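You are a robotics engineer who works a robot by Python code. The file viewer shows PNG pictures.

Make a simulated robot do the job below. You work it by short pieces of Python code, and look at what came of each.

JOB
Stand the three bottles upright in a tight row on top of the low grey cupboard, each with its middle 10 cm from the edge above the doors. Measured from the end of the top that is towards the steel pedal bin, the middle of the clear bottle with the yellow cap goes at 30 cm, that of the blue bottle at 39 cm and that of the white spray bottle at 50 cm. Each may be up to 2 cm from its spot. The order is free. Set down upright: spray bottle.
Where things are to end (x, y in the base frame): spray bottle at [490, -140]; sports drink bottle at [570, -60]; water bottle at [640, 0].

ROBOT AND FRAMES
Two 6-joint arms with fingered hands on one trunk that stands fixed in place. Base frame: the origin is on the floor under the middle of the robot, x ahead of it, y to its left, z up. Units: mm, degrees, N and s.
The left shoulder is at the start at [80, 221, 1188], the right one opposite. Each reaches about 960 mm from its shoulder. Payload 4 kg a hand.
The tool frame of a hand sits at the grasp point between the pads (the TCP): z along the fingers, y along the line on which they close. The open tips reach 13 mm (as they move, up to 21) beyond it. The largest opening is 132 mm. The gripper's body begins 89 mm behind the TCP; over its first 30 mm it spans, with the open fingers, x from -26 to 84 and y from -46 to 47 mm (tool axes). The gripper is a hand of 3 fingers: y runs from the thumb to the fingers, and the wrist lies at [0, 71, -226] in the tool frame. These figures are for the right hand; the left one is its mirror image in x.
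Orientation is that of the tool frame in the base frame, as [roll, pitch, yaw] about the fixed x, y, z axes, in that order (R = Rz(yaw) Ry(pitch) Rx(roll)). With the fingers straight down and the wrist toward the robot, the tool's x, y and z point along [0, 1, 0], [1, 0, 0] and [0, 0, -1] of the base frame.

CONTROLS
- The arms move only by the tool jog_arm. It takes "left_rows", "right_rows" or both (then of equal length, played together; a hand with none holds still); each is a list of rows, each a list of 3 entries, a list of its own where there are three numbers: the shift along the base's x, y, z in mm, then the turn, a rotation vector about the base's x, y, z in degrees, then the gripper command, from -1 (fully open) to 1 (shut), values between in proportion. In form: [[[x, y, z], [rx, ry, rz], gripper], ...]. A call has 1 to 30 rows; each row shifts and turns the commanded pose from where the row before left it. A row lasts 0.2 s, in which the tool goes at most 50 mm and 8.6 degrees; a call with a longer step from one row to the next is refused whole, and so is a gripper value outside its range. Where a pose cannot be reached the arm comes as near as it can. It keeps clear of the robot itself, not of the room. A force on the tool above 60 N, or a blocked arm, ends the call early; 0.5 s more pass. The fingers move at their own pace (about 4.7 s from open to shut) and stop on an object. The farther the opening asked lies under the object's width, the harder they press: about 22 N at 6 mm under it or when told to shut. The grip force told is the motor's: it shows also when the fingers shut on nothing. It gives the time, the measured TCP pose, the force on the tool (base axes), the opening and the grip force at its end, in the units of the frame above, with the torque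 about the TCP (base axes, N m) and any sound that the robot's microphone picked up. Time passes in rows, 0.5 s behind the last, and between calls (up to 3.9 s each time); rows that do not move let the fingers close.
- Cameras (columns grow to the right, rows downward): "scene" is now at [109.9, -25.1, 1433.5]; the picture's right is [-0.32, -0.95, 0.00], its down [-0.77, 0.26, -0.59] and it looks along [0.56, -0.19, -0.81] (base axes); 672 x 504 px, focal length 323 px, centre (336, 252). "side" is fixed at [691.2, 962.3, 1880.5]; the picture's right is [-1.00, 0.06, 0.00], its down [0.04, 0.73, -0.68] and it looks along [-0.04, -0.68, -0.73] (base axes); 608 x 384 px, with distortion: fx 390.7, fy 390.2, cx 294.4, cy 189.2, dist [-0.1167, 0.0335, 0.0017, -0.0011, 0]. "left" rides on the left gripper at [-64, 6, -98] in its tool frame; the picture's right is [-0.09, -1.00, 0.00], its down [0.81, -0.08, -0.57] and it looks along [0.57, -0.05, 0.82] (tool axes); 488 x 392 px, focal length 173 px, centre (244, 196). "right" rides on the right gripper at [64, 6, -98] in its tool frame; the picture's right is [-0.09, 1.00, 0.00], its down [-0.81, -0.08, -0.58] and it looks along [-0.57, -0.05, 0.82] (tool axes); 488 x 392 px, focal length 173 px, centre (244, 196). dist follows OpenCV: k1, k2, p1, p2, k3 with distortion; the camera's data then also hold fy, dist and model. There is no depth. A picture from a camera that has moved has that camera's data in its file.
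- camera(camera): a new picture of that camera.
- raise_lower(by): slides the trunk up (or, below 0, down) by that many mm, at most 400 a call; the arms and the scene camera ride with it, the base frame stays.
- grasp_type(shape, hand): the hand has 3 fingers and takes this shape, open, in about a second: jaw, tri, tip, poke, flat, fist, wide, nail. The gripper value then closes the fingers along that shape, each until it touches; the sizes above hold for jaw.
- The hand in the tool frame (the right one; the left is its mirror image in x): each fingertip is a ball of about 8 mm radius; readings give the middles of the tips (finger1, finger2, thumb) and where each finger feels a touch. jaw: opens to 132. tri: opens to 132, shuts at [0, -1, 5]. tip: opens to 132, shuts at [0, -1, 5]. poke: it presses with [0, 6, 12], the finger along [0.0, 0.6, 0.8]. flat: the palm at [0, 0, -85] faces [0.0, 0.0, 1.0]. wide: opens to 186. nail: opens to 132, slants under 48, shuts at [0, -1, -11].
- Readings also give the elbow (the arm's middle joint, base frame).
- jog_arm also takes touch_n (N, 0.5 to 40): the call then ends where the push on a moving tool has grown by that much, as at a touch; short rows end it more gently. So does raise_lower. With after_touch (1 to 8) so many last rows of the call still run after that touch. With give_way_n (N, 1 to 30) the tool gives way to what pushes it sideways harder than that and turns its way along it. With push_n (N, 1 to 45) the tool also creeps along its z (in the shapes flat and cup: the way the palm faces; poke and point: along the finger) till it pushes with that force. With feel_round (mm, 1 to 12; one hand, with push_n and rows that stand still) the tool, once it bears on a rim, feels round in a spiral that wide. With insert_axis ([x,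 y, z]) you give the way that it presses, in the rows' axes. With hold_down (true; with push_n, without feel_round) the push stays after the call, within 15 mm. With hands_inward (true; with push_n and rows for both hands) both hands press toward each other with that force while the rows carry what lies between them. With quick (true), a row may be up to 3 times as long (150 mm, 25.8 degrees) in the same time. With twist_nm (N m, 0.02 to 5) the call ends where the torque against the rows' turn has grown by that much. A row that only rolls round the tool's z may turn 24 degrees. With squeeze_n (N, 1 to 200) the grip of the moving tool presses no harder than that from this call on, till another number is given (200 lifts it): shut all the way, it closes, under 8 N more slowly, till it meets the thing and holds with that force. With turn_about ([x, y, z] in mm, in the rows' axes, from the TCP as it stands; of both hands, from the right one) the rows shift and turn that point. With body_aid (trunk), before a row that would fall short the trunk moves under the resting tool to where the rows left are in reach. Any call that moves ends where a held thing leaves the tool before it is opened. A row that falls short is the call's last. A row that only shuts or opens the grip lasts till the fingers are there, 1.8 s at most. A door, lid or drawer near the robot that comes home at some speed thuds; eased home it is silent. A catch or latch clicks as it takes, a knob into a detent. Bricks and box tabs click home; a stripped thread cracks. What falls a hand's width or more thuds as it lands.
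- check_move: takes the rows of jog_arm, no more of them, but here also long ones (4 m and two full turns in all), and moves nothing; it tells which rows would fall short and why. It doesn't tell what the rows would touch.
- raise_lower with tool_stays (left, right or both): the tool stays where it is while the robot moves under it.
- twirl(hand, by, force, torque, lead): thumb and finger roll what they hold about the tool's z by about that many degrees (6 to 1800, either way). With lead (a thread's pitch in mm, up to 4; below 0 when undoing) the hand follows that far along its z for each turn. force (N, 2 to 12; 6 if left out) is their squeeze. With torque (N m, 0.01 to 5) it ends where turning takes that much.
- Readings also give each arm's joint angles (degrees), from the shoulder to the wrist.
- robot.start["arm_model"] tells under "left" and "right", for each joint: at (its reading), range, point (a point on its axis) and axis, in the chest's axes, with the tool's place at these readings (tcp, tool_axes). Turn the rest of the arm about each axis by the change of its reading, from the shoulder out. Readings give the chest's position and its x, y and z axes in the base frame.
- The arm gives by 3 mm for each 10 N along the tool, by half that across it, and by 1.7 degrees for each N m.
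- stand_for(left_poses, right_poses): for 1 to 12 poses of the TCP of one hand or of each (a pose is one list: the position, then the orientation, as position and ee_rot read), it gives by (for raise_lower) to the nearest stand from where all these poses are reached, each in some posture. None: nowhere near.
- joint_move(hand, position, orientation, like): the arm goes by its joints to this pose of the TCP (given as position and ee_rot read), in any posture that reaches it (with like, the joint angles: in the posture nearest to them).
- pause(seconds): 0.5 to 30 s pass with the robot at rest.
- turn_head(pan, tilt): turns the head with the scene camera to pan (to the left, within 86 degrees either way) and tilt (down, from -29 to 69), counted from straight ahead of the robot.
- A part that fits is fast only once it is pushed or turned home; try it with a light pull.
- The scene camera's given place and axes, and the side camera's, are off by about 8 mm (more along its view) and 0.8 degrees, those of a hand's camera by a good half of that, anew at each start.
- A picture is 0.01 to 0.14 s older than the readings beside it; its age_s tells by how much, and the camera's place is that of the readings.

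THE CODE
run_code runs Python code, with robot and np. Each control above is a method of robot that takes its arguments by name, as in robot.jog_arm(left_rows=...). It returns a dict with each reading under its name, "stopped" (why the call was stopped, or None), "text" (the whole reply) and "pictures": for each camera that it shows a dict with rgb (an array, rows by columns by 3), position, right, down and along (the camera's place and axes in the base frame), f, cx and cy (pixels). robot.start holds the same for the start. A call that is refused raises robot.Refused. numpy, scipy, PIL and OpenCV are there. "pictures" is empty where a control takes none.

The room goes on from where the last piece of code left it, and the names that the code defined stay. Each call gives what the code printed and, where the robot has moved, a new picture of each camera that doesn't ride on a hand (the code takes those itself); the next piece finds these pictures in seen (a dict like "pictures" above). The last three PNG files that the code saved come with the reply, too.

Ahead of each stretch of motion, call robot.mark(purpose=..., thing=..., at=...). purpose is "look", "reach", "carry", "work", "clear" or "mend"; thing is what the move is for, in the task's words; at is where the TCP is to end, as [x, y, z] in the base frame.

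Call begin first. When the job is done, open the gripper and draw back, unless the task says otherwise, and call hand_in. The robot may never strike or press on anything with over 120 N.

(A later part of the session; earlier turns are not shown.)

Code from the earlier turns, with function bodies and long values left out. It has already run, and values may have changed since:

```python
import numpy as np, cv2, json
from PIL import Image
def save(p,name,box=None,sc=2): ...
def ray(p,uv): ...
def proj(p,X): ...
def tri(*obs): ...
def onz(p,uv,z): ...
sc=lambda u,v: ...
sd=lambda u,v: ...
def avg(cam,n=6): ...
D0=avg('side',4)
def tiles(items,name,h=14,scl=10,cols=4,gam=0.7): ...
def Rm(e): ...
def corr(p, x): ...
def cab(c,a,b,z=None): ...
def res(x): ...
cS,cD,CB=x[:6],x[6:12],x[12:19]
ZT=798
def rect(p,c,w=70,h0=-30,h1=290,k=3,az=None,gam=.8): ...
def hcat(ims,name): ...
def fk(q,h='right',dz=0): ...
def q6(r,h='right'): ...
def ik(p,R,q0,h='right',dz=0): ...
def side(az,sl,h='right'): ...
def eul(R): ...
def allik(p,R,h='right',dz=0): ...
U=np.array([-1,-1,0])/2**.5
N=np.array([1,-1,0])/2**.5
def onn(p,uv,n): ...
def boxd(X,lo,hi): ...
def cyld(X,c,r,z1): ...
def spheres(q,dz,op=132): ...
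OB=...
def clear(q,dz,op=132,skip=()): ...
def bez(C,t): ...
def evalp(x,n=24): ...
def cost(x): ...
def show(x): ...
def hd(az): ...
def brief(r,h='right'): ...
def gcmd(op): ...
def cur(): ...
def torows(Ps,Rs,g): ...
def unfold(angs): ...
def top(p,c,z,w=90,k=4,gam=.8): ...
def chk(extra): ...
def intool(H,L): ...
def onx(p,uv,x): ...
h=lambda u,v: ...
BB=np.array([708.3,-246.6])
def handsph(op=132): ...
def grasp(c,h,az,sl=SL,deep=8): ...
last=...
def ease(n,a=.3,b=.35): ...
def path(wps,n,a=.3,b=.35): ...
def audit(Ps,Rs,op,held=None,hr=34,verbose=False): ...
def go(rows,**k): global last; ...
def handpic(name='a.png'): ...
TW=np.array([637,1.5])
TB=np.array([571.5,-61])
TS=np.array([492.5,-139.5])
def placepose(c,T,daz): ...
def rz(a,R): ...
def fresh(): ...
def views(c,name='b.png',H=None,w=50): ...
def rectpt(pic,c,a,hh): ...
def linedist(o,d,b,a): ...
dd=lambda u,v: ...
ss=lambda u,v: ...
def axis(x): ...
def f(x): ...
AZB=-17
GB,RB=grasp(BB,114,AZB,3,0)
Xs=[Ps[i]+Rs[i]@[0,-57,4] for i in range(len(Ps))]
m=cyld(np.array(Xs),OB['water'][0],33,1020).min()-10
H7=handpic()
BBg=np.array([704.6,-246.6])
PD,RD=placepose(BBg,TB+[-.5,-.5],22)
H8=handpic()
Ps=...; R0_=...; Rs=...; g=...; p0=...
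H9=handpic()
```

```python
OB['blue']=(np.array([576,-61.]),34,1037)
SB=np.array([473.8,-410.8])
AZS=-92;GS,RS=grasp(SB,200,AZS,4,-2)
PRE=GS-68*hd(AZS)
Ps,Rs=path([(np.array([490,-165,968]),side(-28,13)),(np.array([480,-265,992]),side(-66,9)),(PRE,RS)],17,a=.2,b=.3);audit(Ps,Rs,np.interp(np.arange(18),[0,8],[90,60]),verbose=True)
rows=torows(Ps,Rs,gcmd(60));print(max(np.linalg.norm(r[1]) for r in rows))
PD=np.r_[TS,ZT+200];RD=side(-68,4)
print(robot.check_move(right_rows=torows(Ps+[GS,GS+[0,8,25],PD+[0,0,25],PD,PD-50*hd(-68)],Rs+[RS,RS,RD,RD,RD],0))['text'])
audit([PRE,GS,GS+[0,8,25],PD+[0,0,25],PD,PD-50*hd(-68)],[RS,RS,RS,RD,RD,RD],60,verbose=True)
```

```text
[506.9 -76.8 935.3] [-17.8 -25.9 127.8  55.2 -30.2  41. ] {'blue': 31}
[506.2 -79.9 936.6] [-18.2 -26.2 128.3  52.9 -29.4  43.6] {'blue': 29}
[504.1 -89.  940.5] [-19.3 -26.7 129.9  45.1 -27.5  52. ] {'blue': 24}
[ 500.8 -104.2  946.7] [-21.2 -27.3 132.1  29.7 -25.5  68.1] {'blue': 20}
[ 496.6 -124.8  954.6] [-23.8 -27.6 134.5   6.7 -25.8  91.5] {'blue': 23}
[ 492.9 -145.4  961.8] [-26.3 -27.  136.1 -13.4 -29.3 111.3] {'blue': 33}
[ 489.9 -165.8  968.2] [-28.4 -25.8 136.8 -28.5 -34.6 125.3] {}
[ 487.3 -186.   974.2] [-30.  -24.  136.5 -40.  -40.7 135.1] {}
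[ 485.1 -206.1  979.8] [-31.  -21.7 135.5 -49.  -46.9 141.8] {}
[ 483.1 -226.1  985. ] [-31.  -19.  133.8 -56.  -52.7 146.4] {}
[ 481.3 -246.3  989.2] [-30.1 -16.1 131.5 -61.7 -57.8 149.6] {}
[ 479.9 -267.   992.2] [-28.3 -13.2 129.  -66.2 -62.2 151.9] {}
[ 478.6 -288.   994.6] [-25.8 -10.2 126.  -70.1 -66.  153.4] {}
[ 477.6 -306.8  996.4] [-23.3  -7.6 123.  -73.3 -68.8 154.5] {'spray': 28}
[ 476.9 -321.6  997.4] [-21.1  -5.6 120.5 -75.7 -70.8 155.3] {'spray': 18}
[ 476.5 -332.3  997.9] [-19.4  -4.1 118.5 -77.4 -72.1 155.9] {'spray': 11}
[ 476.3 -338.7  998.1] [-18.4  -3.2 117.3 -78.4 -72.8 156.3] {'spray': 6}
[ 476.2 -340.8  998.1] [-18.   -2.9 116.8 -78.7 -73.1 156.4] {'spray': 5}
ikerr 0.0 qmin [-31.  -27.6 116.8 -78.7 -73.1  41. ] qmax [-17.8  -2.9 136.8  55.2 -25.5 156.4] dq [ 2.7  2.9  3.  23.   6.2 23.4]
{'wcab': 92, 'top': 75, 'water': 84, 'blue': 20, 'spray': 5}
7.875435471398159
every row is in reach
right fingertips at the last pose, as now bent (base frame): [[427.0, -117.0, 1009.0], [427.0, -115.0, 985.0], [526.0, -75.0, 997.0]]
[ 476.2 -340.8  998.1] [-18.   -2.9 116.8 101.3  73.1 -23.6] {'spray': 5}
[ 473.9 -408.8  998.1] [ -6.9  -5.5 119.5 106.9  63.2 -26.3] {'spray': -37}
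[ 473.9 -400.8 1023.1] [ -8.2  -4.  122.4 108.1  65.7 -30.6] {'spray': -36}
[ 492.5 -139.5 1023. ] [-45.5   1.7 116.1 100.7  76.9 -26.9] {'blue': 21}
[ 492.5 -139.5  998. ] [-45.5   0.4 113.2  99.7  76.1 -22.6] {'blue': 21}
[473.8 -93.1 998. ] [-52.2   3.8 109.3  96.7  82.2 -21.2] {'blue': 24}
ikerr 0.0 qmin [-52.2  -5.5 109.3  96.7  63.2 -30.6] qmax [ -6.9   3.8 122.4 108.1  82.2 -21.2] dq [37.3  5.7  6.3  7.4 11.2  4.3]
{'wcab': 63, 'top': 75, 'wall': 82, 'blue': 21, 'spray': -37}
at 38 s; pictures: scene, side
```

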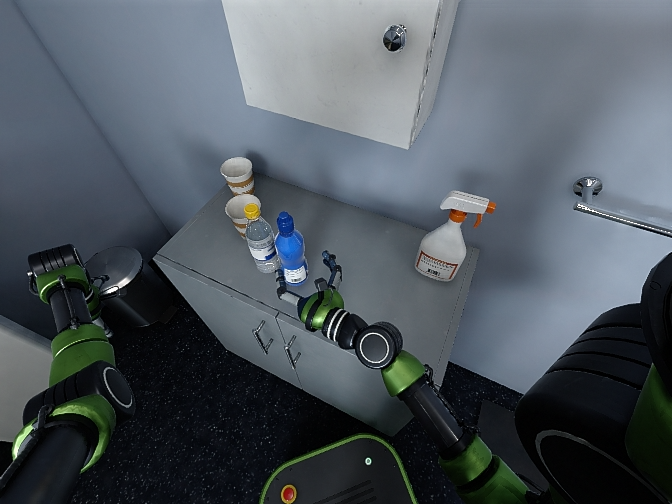

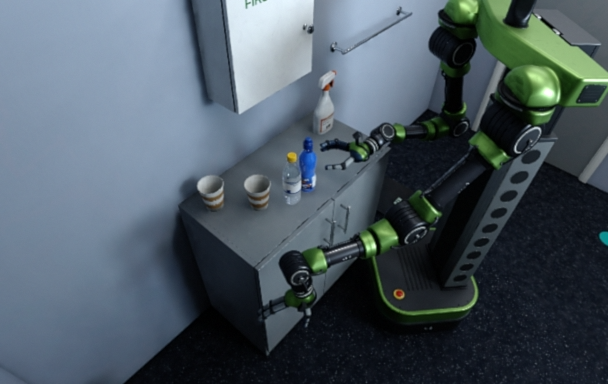

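```python
Ps,Rs=path([(np.array([487,-160,966]),side(-26,17)),(np.array([480,-265,992]),side(-66,11)),(PRE,RS)],19,a=.28,b=.25);audit(Ps,Rs,np.interp(np.arange(20),[0,8],[90,60]))
robot.mark(purpose='reach',thing='white spray bottle',at=GS.tolist())
g=gcmd(58);go(torows(Ps,Rs,g))
H10=handpic();L10=last;views(SB,H=H10,w=70)
```

```text
ikerr 0.0 qmin [-30.6 -27.4 116.8 -78.7 -73.1  41. ] qmax [-17.8  -2.9 138.9  55.2 -28.1 156.4] dq [ 2.4  2.6  3.2 16.1  4.9 16.9]
{'wcab': 92, 'top': 75, 'water': 84, 'blue': 23, 'spray': 5}
t 42.0 stopped None
   right_position: [476.6, -339.6, 997.1]
   right_ee_rot: [-178.0, -86.1, -94.2]
   right_ft_force: [0.0, 0.6, -0.1]
   right_torque: [0.03, -0.01, 0.01]
   right_opening: 57.6
   right_grip_force: 0.0
   right_shape: jaw
   right_fingertips: [[11.5, 36.1, 5.3], [-12.7, 37.0, 4.5], [0.6, -37.9, 4.3]]
   right_joint angles: [-18.0, -2.6, 0.0, 116.2, -79.0, -73.1, 157.1]
   right_elbow: [102.0, -216.8, 911.1]
   right joints allow a turn about the tool's z of: [10.0, -70.0]
   chest position: [3.5, 1.7, 1288.1]
   chest axes: [[1.0, 0.0, -0.0026], [0.0, 1.0, -0.0006], [0.0026, 0.0006, 1.0]]
at 42 s; pictures: scene, side, a.png, b.png
```

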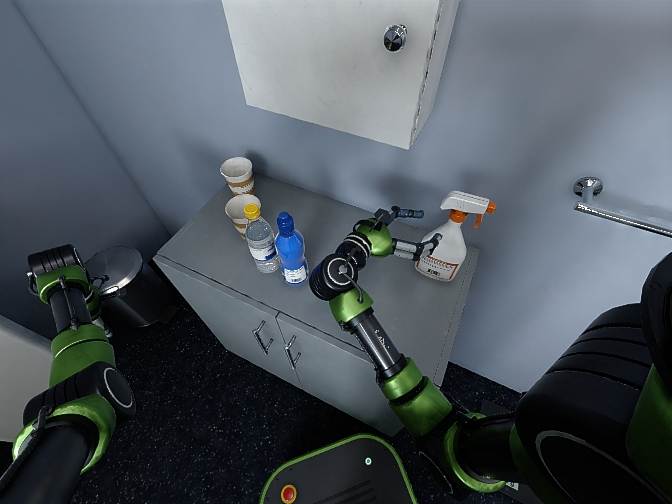

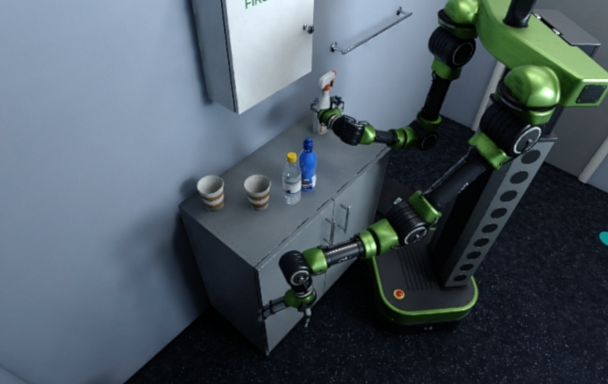

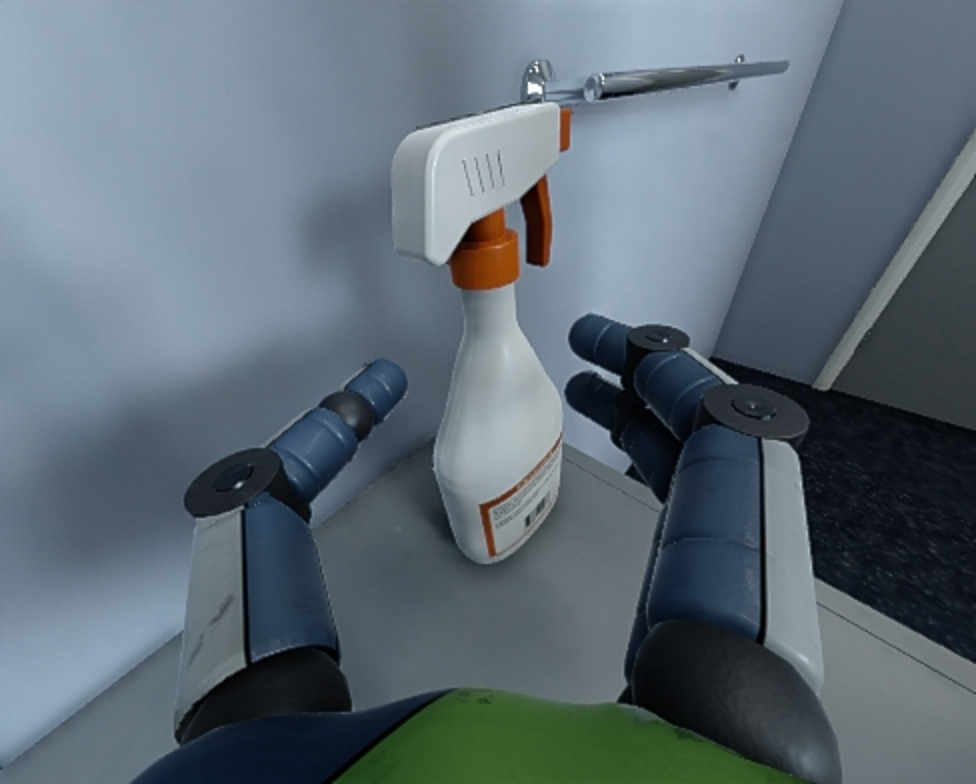

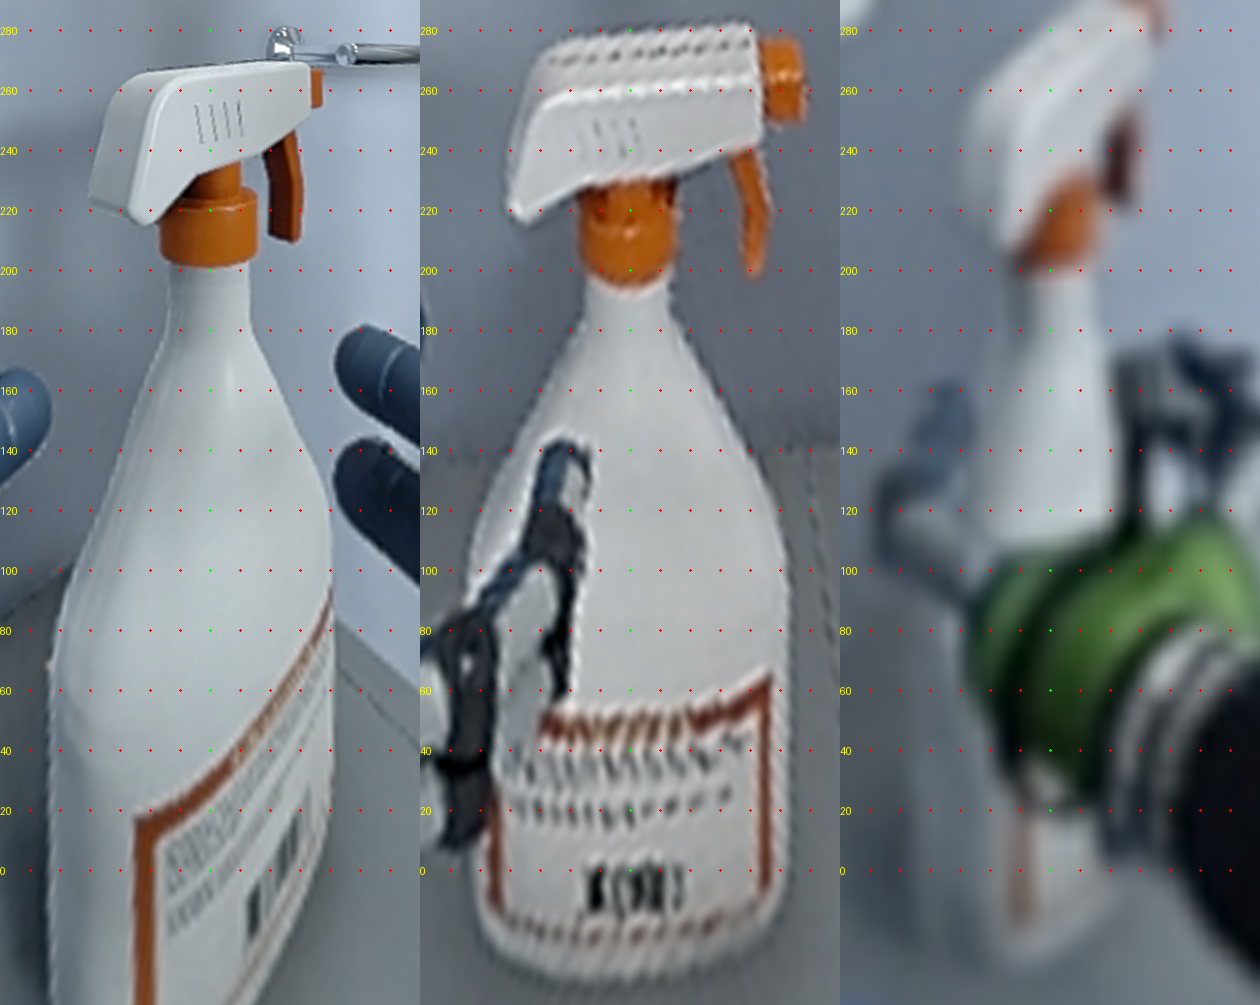

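```python
S5,D5=fresh()
T=np.array(last['right_fingertips'])@cur()[1].T+cur()[0]
pts=np.vstack([T[0],T[2],np.r_[SB,ZT+207]])
tiles([(c,tuple(x)) for c in (S5,H10) for x in proj(c,pts)],'a.png',h=20,scl=10,cols=3)
```

```text
at 42 s; pictures: a.png
```

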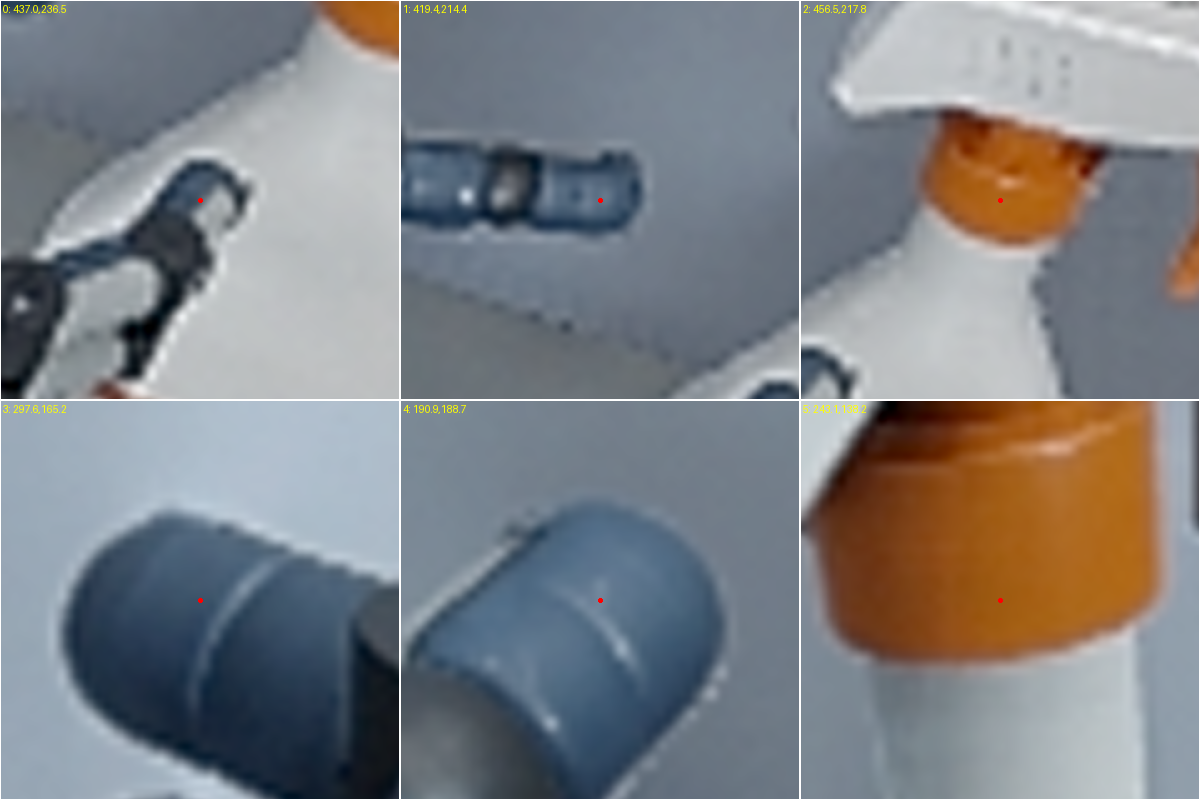

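```python
GS,RS=grasp(SB+[-.7,0],199,AZS,3,-1)
Ps,Rs=path([(GS,RS)],6)
robot.mark(purpose='reach',thing='white spray bottle',at=GS.tolist())
go(torows(Ps,Rs,gcmd(52))+[[[0,0,0],[0,0,0],1]],squeeze_n=21)
print(GS);H11=handpic();views(SB,H=H11,w=70)
```

```text
t 45.5 stopped None
   right_position: [473.0, -409.5, 997.3]
   right_ee_rot: [-179.5, -86.6, -92.2]
   right_ft_force: [-0.3, -0.9, 0.3]
   right_torque: [-0.01, -0.01, -0.01]
   right_opening: 24.9
   right_grip_force: 20.9
   right_shape: jaw
   right_fingertips: [[12.1, 19.6, 4.5], [-12.3, 18.8, 4.8], [-0.4, -20.2, 3.2]]
   right_touch: [[10.7, 15.0, 2.5], [-12.7, 13.9, 3.0], [0.7, -15.1, 2.0]]
   right_joint angles: [-6.8, -5.8, 0.0, 119.3, -73.6, -62.5, 154.2]
   right_elbow: [80.5, -219.9, 909.5]
   right joints allow a turn about the tool's z of: [10.0, -80.0]
   chest position: [3.4, 1.5, 1288.1]
   chest axes: [[1.0, 0.0, -0.0025], [0.0, 1.0, -0.0005], [0.0025, 0.0005, 1.0]]
[ 473.1 -409.8  997.1]
at 45 s; pictures: scene, side, a.png, b.png
```

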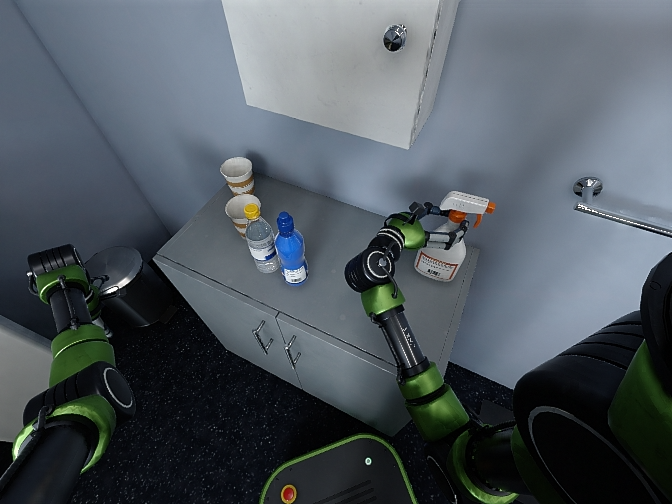

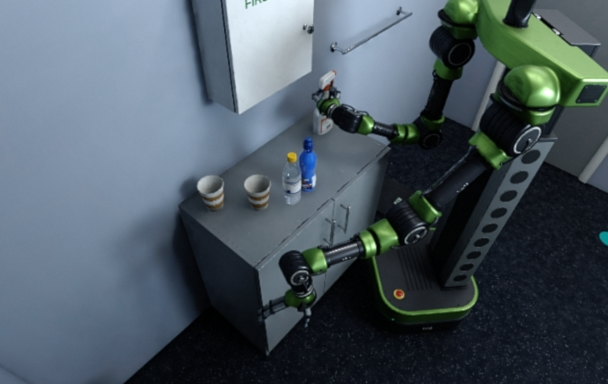

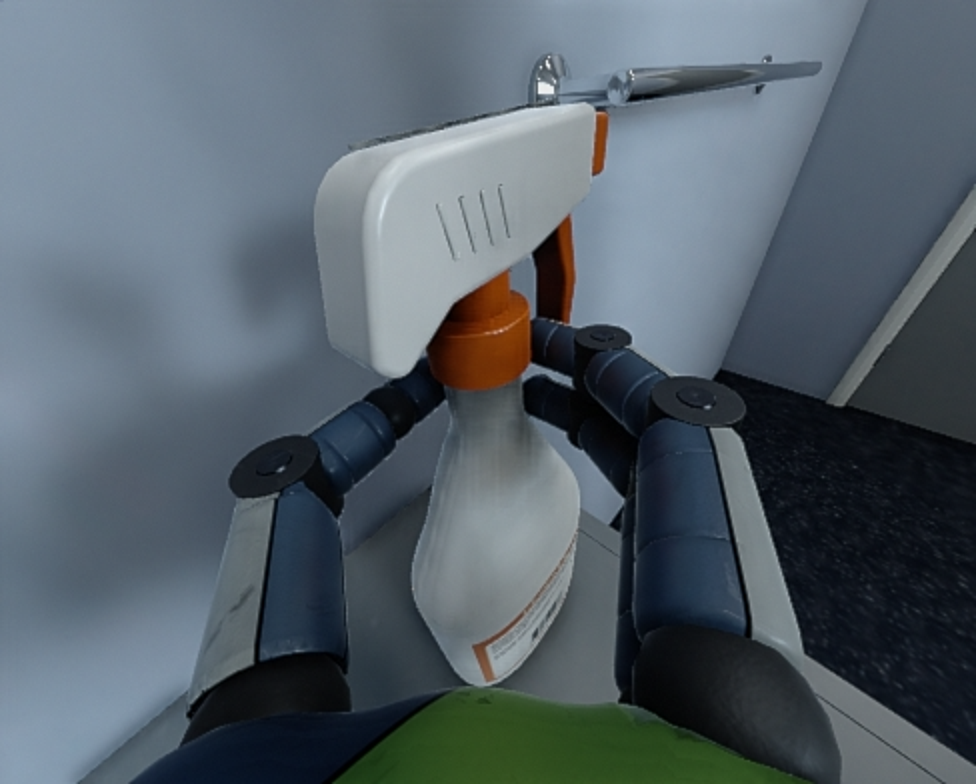

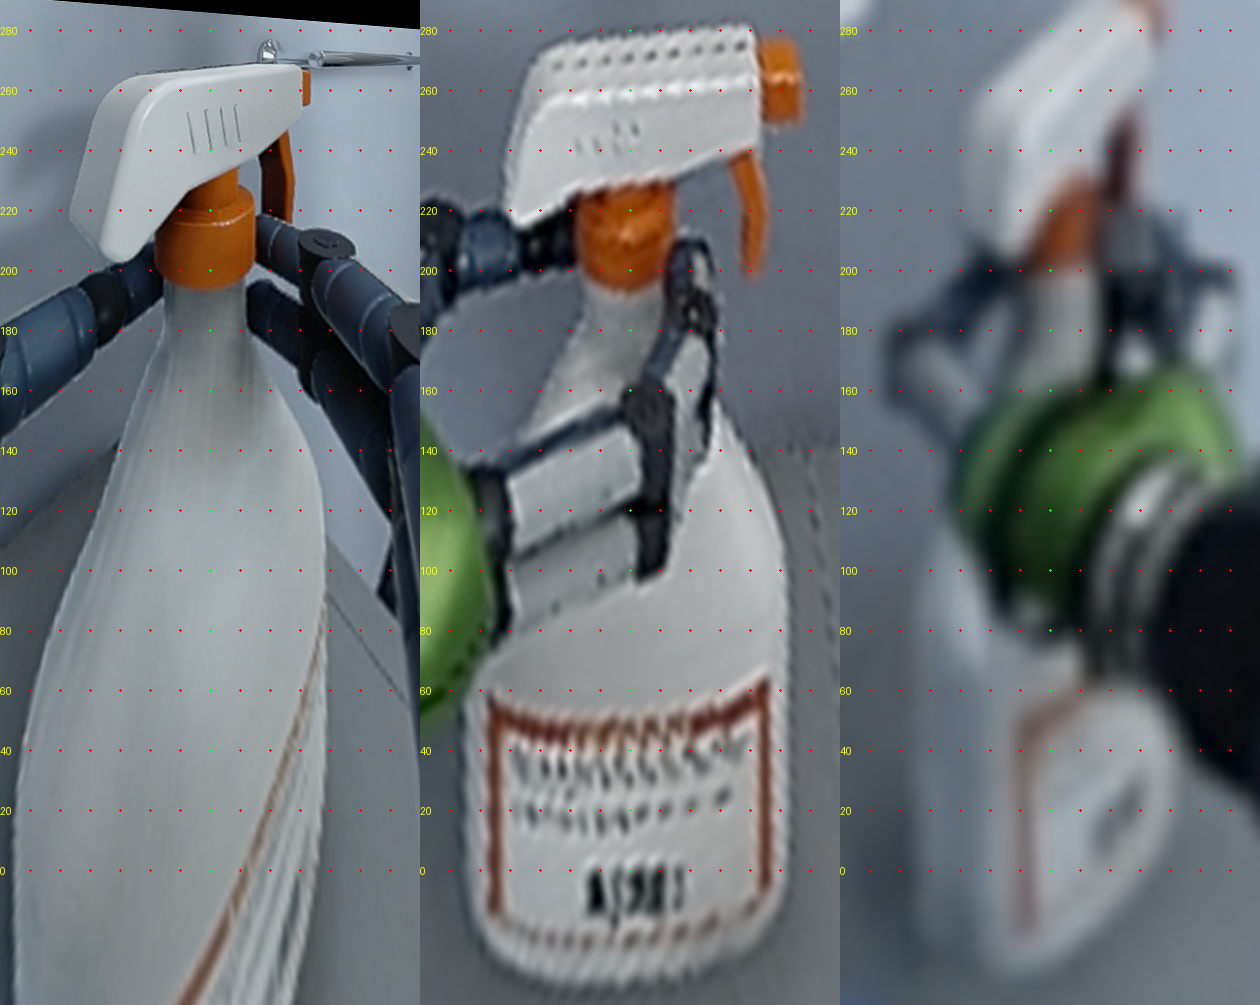

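```python
SBg=np.array([473.6,-409.7])
PD,RD=placepose(SBg,TS,22);p0,R0_=cur();print(PD)
Ps,Rs=path([(p0+[0,8,22],R0_),(np.array([474,-270,p0[2]+32]),rz(12,R0_)),(PD+[-2,-10,24],RD),(PD+[0,0,10],RD)],19);audit(Ps,Rs,50,'spray',hr=54)
robot.mark(purpose='carry',thing='white spray bottle',at=PD.tolist())
go(torows(Ps,Rs,1))
H12=handpic();views(TS,H=H12,w=70)
```

```text
[ 491.9 -139.5  997.3]
ikerr 0.0 qmin [-45.5  -6.  112.9 -81.3 -77.6 150.1] qmax [ -6.8   1.7 124.3 -72.6 -62.5 156.3] dq [4.4 1.2 1.6 0.8 1.5 1.7]
{'wcab': 66, 'top': 78, 'wall': 86, 'blue': 25, 'held-blue': 24}
t 49.7 stopped None
   right_position: [492.2, -138.4, 1009.0]
   right_ee_rot: [-175.8, -86.8, -73.9]
   right_ft_force: [-1.5, 0.1, -8.1]
   right_torque: [0.01, -0.02, 0.01]
   right_opening: 24.9
   right_grip_force: 21.3
   right_shape: jaw
   right_fingertips: [[12.1, 19.6, 4.5], [-12.3, 18.8, 4.8], [-0.4, -20.2, 3.2]]
   right_touch: [[11.1, 15.2, 3.3], [-11.8, 14.6, 3.3], [0.0, -15.3, 1.6]]
   right_joint angles: [-45.4, 2.0, 0.0, 112.6, -81.6, -77.4, 156.5]
   right_elbow: [116.1, -182.7, 912.3]
   right joints allow a turn about the tool's z of: [10.0, -70.0]
   chest position: [4.9, 1.0, 1288.1]
   chest axes: [[1.0, 0.0, -0.0031], [0.0, 1.0, -0.0008], [0.0031, 0.0008, 1.0]]
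at 50 s; pictures: scene, side, a.png, b.png
```

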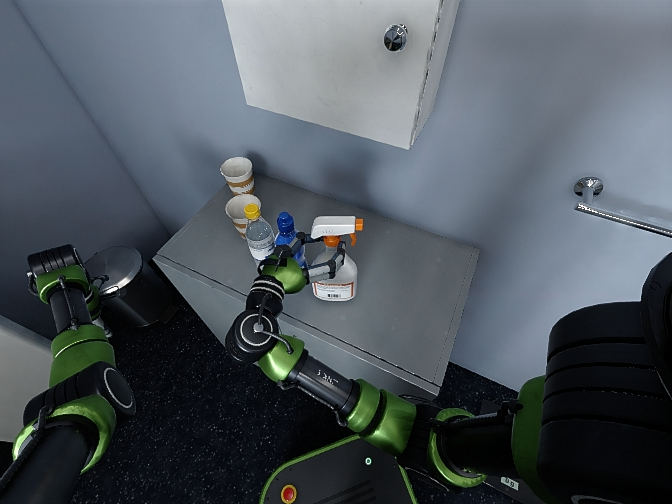

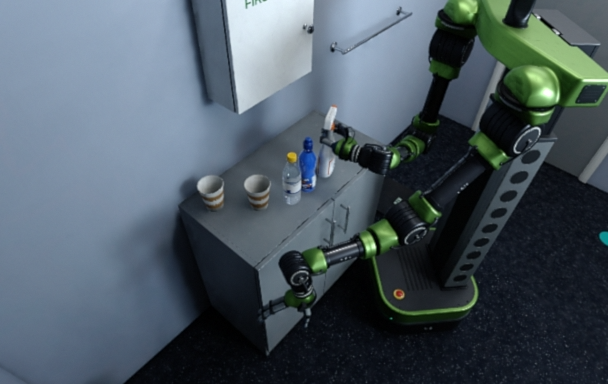

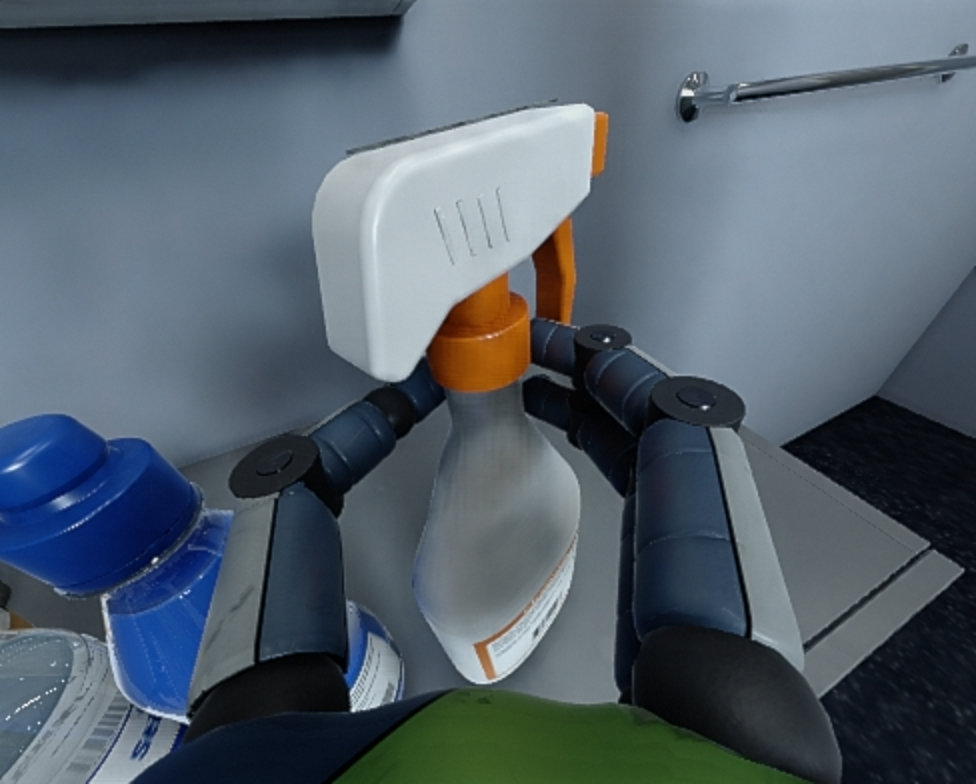

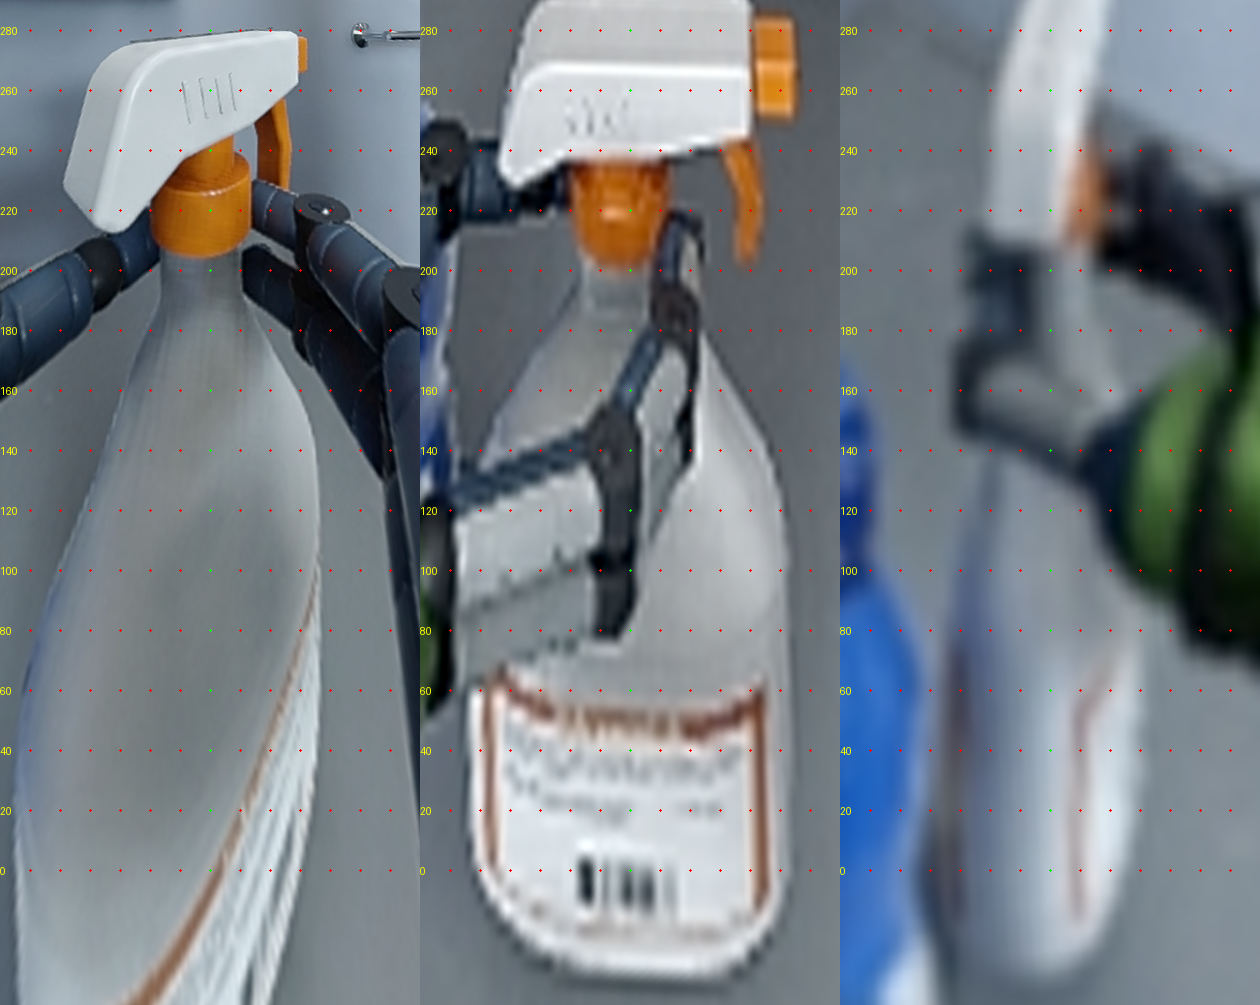

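```python
go([[[0,-.5,-5],[0,0,0],1],[[0,-.5,-4],[0,0,0],1],[[0,0,-2.5],[0,0,0],1],[[0,0,-1.5],[0,0,0],1],[[0,0,-1],[0,0,0],1]],touch_n=7)
OB['spray']=(TS,16,1070)
if last['right_ft_force'][2]>-3.5:
    p0,R0_=cur()
    Ps,Rs=path([(p0-45*hd(-70),R0_),(np.array([452,-52,p0[2]+3]),side(-66,5)),(np.array([420,-10,p0[2]+15]),side(-62,8))],11,b=.3);audit(Ps,Rs,54)
    robot.mark(purpose='clear',thing='white spray bottle',at=Ps[-1].tolist())
    g=gcmd(54);go([[[0,0,0],[0,0,0],g]]+torows(Ps,Rs,[g]*6+[gcmd(90)]*5))
H13=handpic();views(TS,H=H13,w=70)
```

```text
t 51.2 stopped stopped in row 5 (right hand): the force on the tool changed by as much as was asked; the commanded pose now lies on the row's line, as far along as the tool got
   right_position: [494.1, -139.7, 996.6]
   right_ee_rot: [-177.6, -86.8, -72.2]
   right_ft_force: [-0.7, -0.5, -2.9]
   right_torque: [0.0, 0.05, 0.01]
   right_opening: 24.9
   right_grip_force: 21.3
   right_shape: jaw
   right_fingertips: [[12.1, 19.6, 4.5], [-12.3, 18.8, 4.8], [-0.4, -20.2, 3.2]]
   right_touch: [[10.8, 14.5, 3.2], [-11.8, 14.5, 3.6], [-0.3, -15.3, 2.1]]
   right_joint angles: [-45.1, 1.4, 0.0, 111.5, -81.8, -76.9, 158.1]
   right_elbow: [113.0, -188.1, 913.5]
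   right joints allow a turn about the tool's z of: [10.0, -70.0]
   chest position: [4.8, 1.0, 1288.0]
   chest axes: [[1.0, 0.0, -0.0031], [0.0, 1.0, -0.0008], [0.0031, 0.0008, 1.0]]
   stopped in row 5 (right hand): the force on the tool changed by as much as was asked; the commanded pose now lies on the row's line, as far along as the tool got
ikerr 0.0 qmin [-65.7   1.5 106.9 -84.7 -90.6 157.8] qmax [-45.2   8.  111.2 -81.9 -77.1 159.7] dq [2.8 1.3 1.6 1.  2.3 0.5]
{'top': 80, 'water': 97, 'blue': 21, 'spray': 7}
t 55.1 stopped None
   right_position: [419.0, -10.7, 1011.8]
   right_ee_rot: [177.6, -82.2, -59.5]
   right_ft_force: [-0.4, 0.2, 0.2]
   right_torque: [0.02, -0.02, -0.04]
   right_opening: 90.6
   right_grip_force: 0.1
   right_shape: jaw
   right_fingertips: [[12.3, 53.5, 4.3], [-11.7, 52.3, 6.9], [0.1, -53.9, 3.7]]
   right_joint angles: [-65.8, 7.7, 0.0, 109.5, -83.4, -90.5, 157.7]
   right_elbow: [118.0, -142.2, 922.8]
   right joints allow a turn about the tool's z of: [10.0, -50.0]
   chest position: [4.0, 1.8, 1288.3]
   chest axes: [[1.0, 0.0, -0.0023], [0.0, 1.0, -0.0013], [0.0023, 0.0013, 1.0]]
at 55 s; pictures: scene, side, a.png, b.png
```

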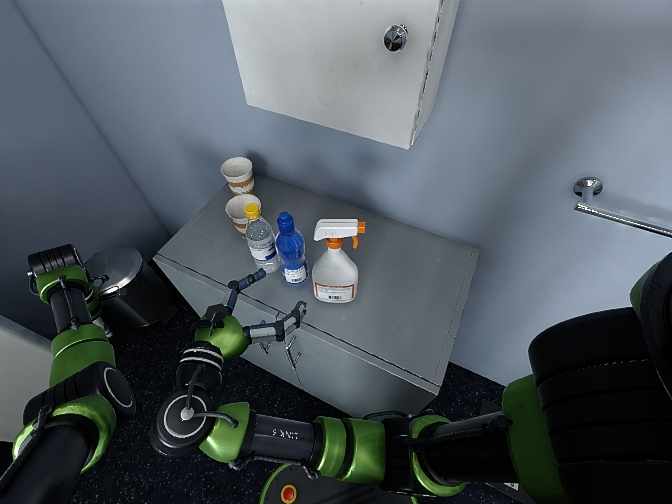

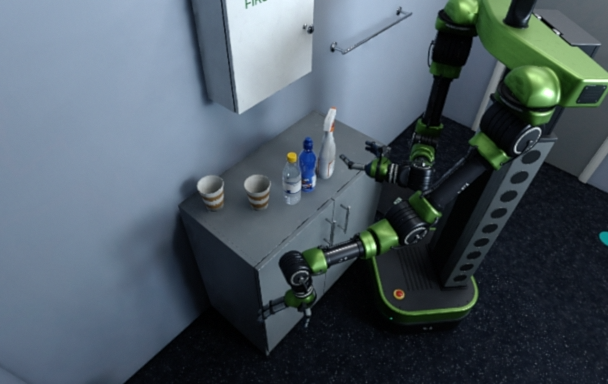

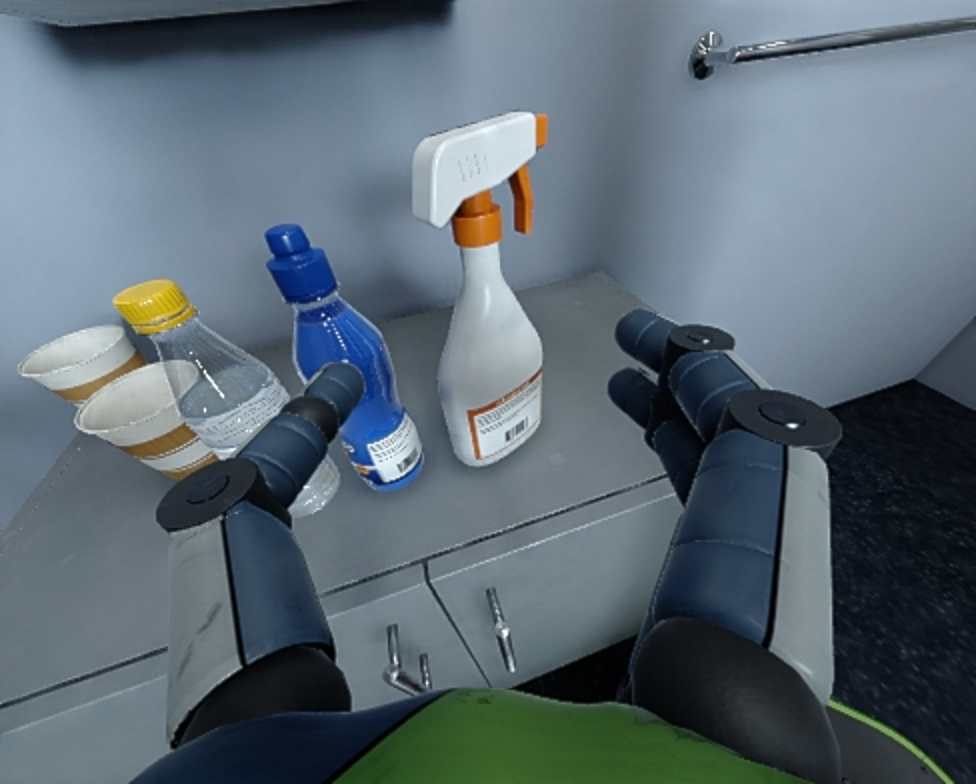

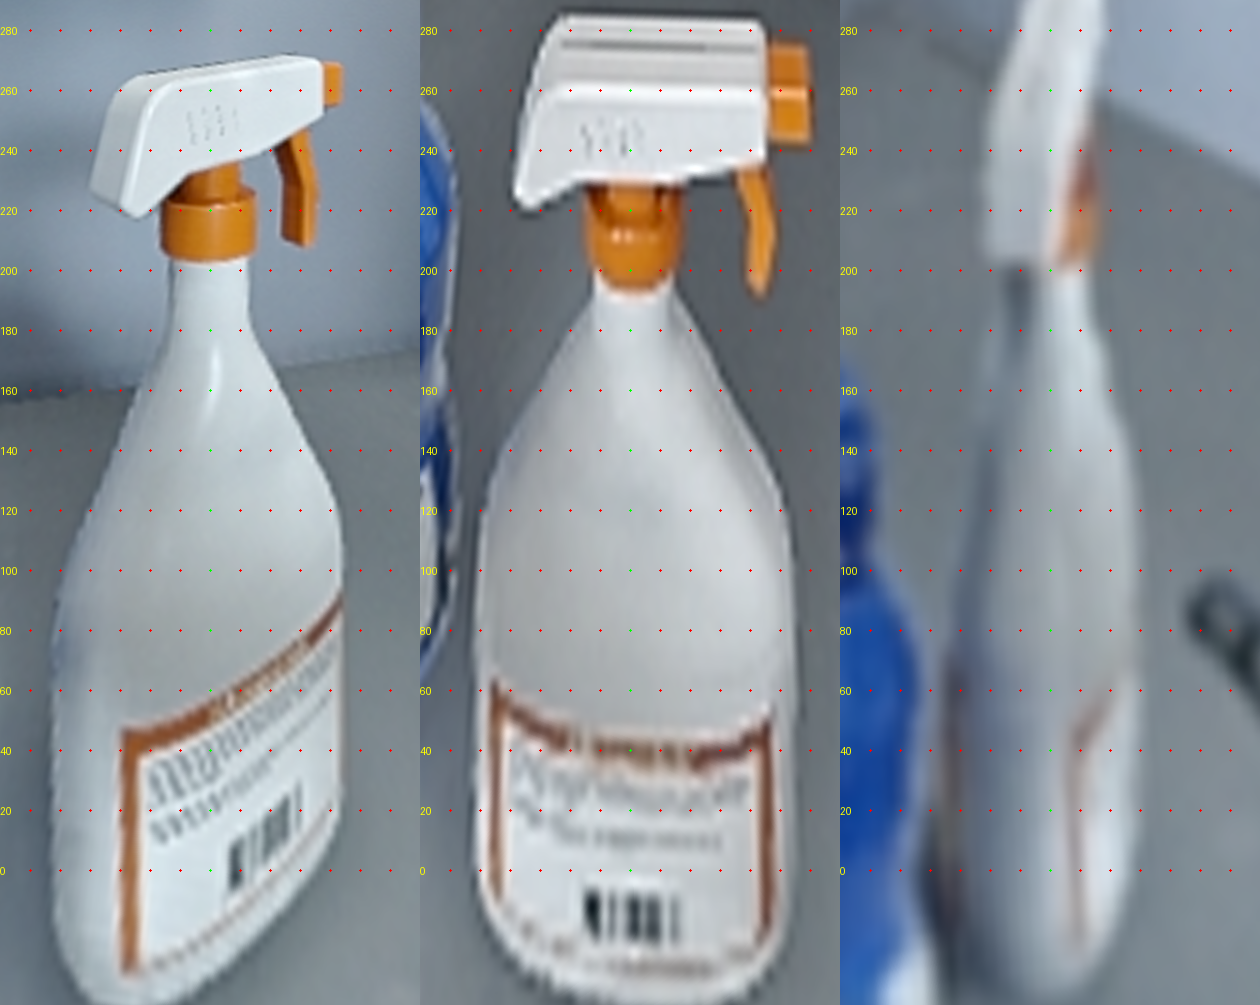

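```python
S6,D6=corr(avg('scene',2),cS),corr(avg('side',4),cD)
o0=cab(CB,0,0)
for n,ob in [('water',[(H13,sc(148,295)),(S6,(251.6,208.8)),(D6,(292,155.3))]),('blue',[(H13,sc(282,231)),(S6,(283.5,213.8)),(D6,(307.8,139.5))]),('spray',[(H13,rectpt(H13,TS,-.3,215)),(S6,rectpt(S6,TS,1,216)),(D6,rectpt(D6,TS,-1,215))])]:
    X,e=tri(*ob);print(n,X,e,'from end',round((X-o0)@U),'from edge',round((X-o0)@N))
hcat([rect(p,c,50) for c in (TW,TB) for p in (S6,D6)],'a.png')
hcat([Image.fromarray(p['rgb'].astype(np.uint8)).crop((170,90,400,280)).resize((690,570),Image.BICUBIC) for p in (D0,D6)],'b.png')
```

```text
water [ 634.8   -2.5 1012.3] [1.4, 1.5, 0.6] from end 304 from edge 103
blue [ 578.3  -61.4 1031.1] [1.2, 2.7, 2.0] from end 385 from edge 105
spray [ 493.4 -140.7 1012.4] [0.2, 0.1, 0.2] from end 501 from edge 101
at 55 s; pictures: a.png, b.png
```

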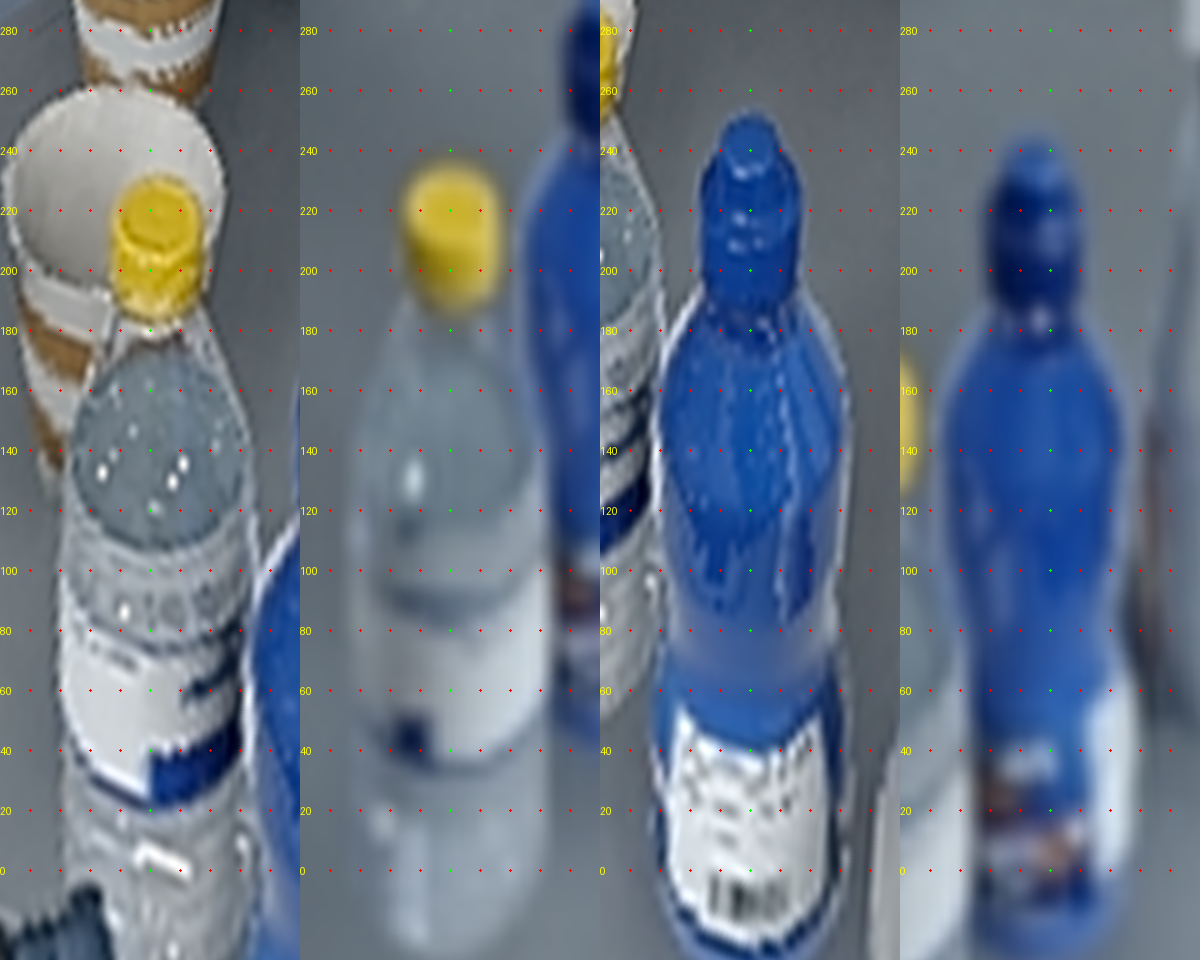

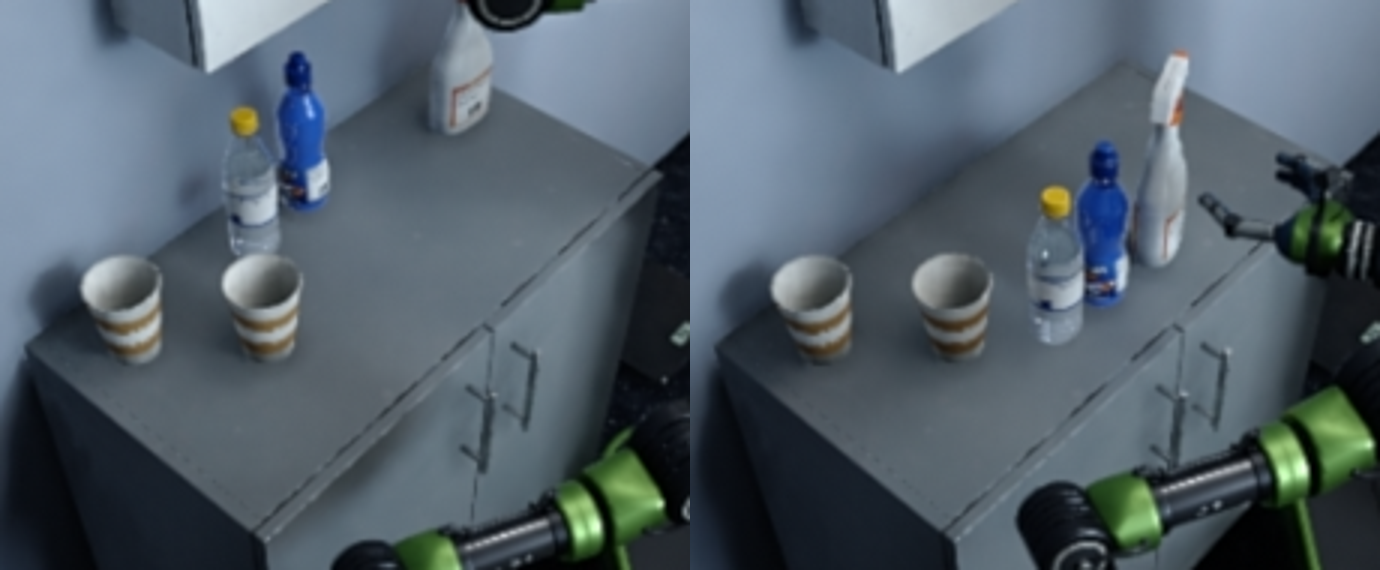

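Request:
hand_in()

```text
Handed in.
```

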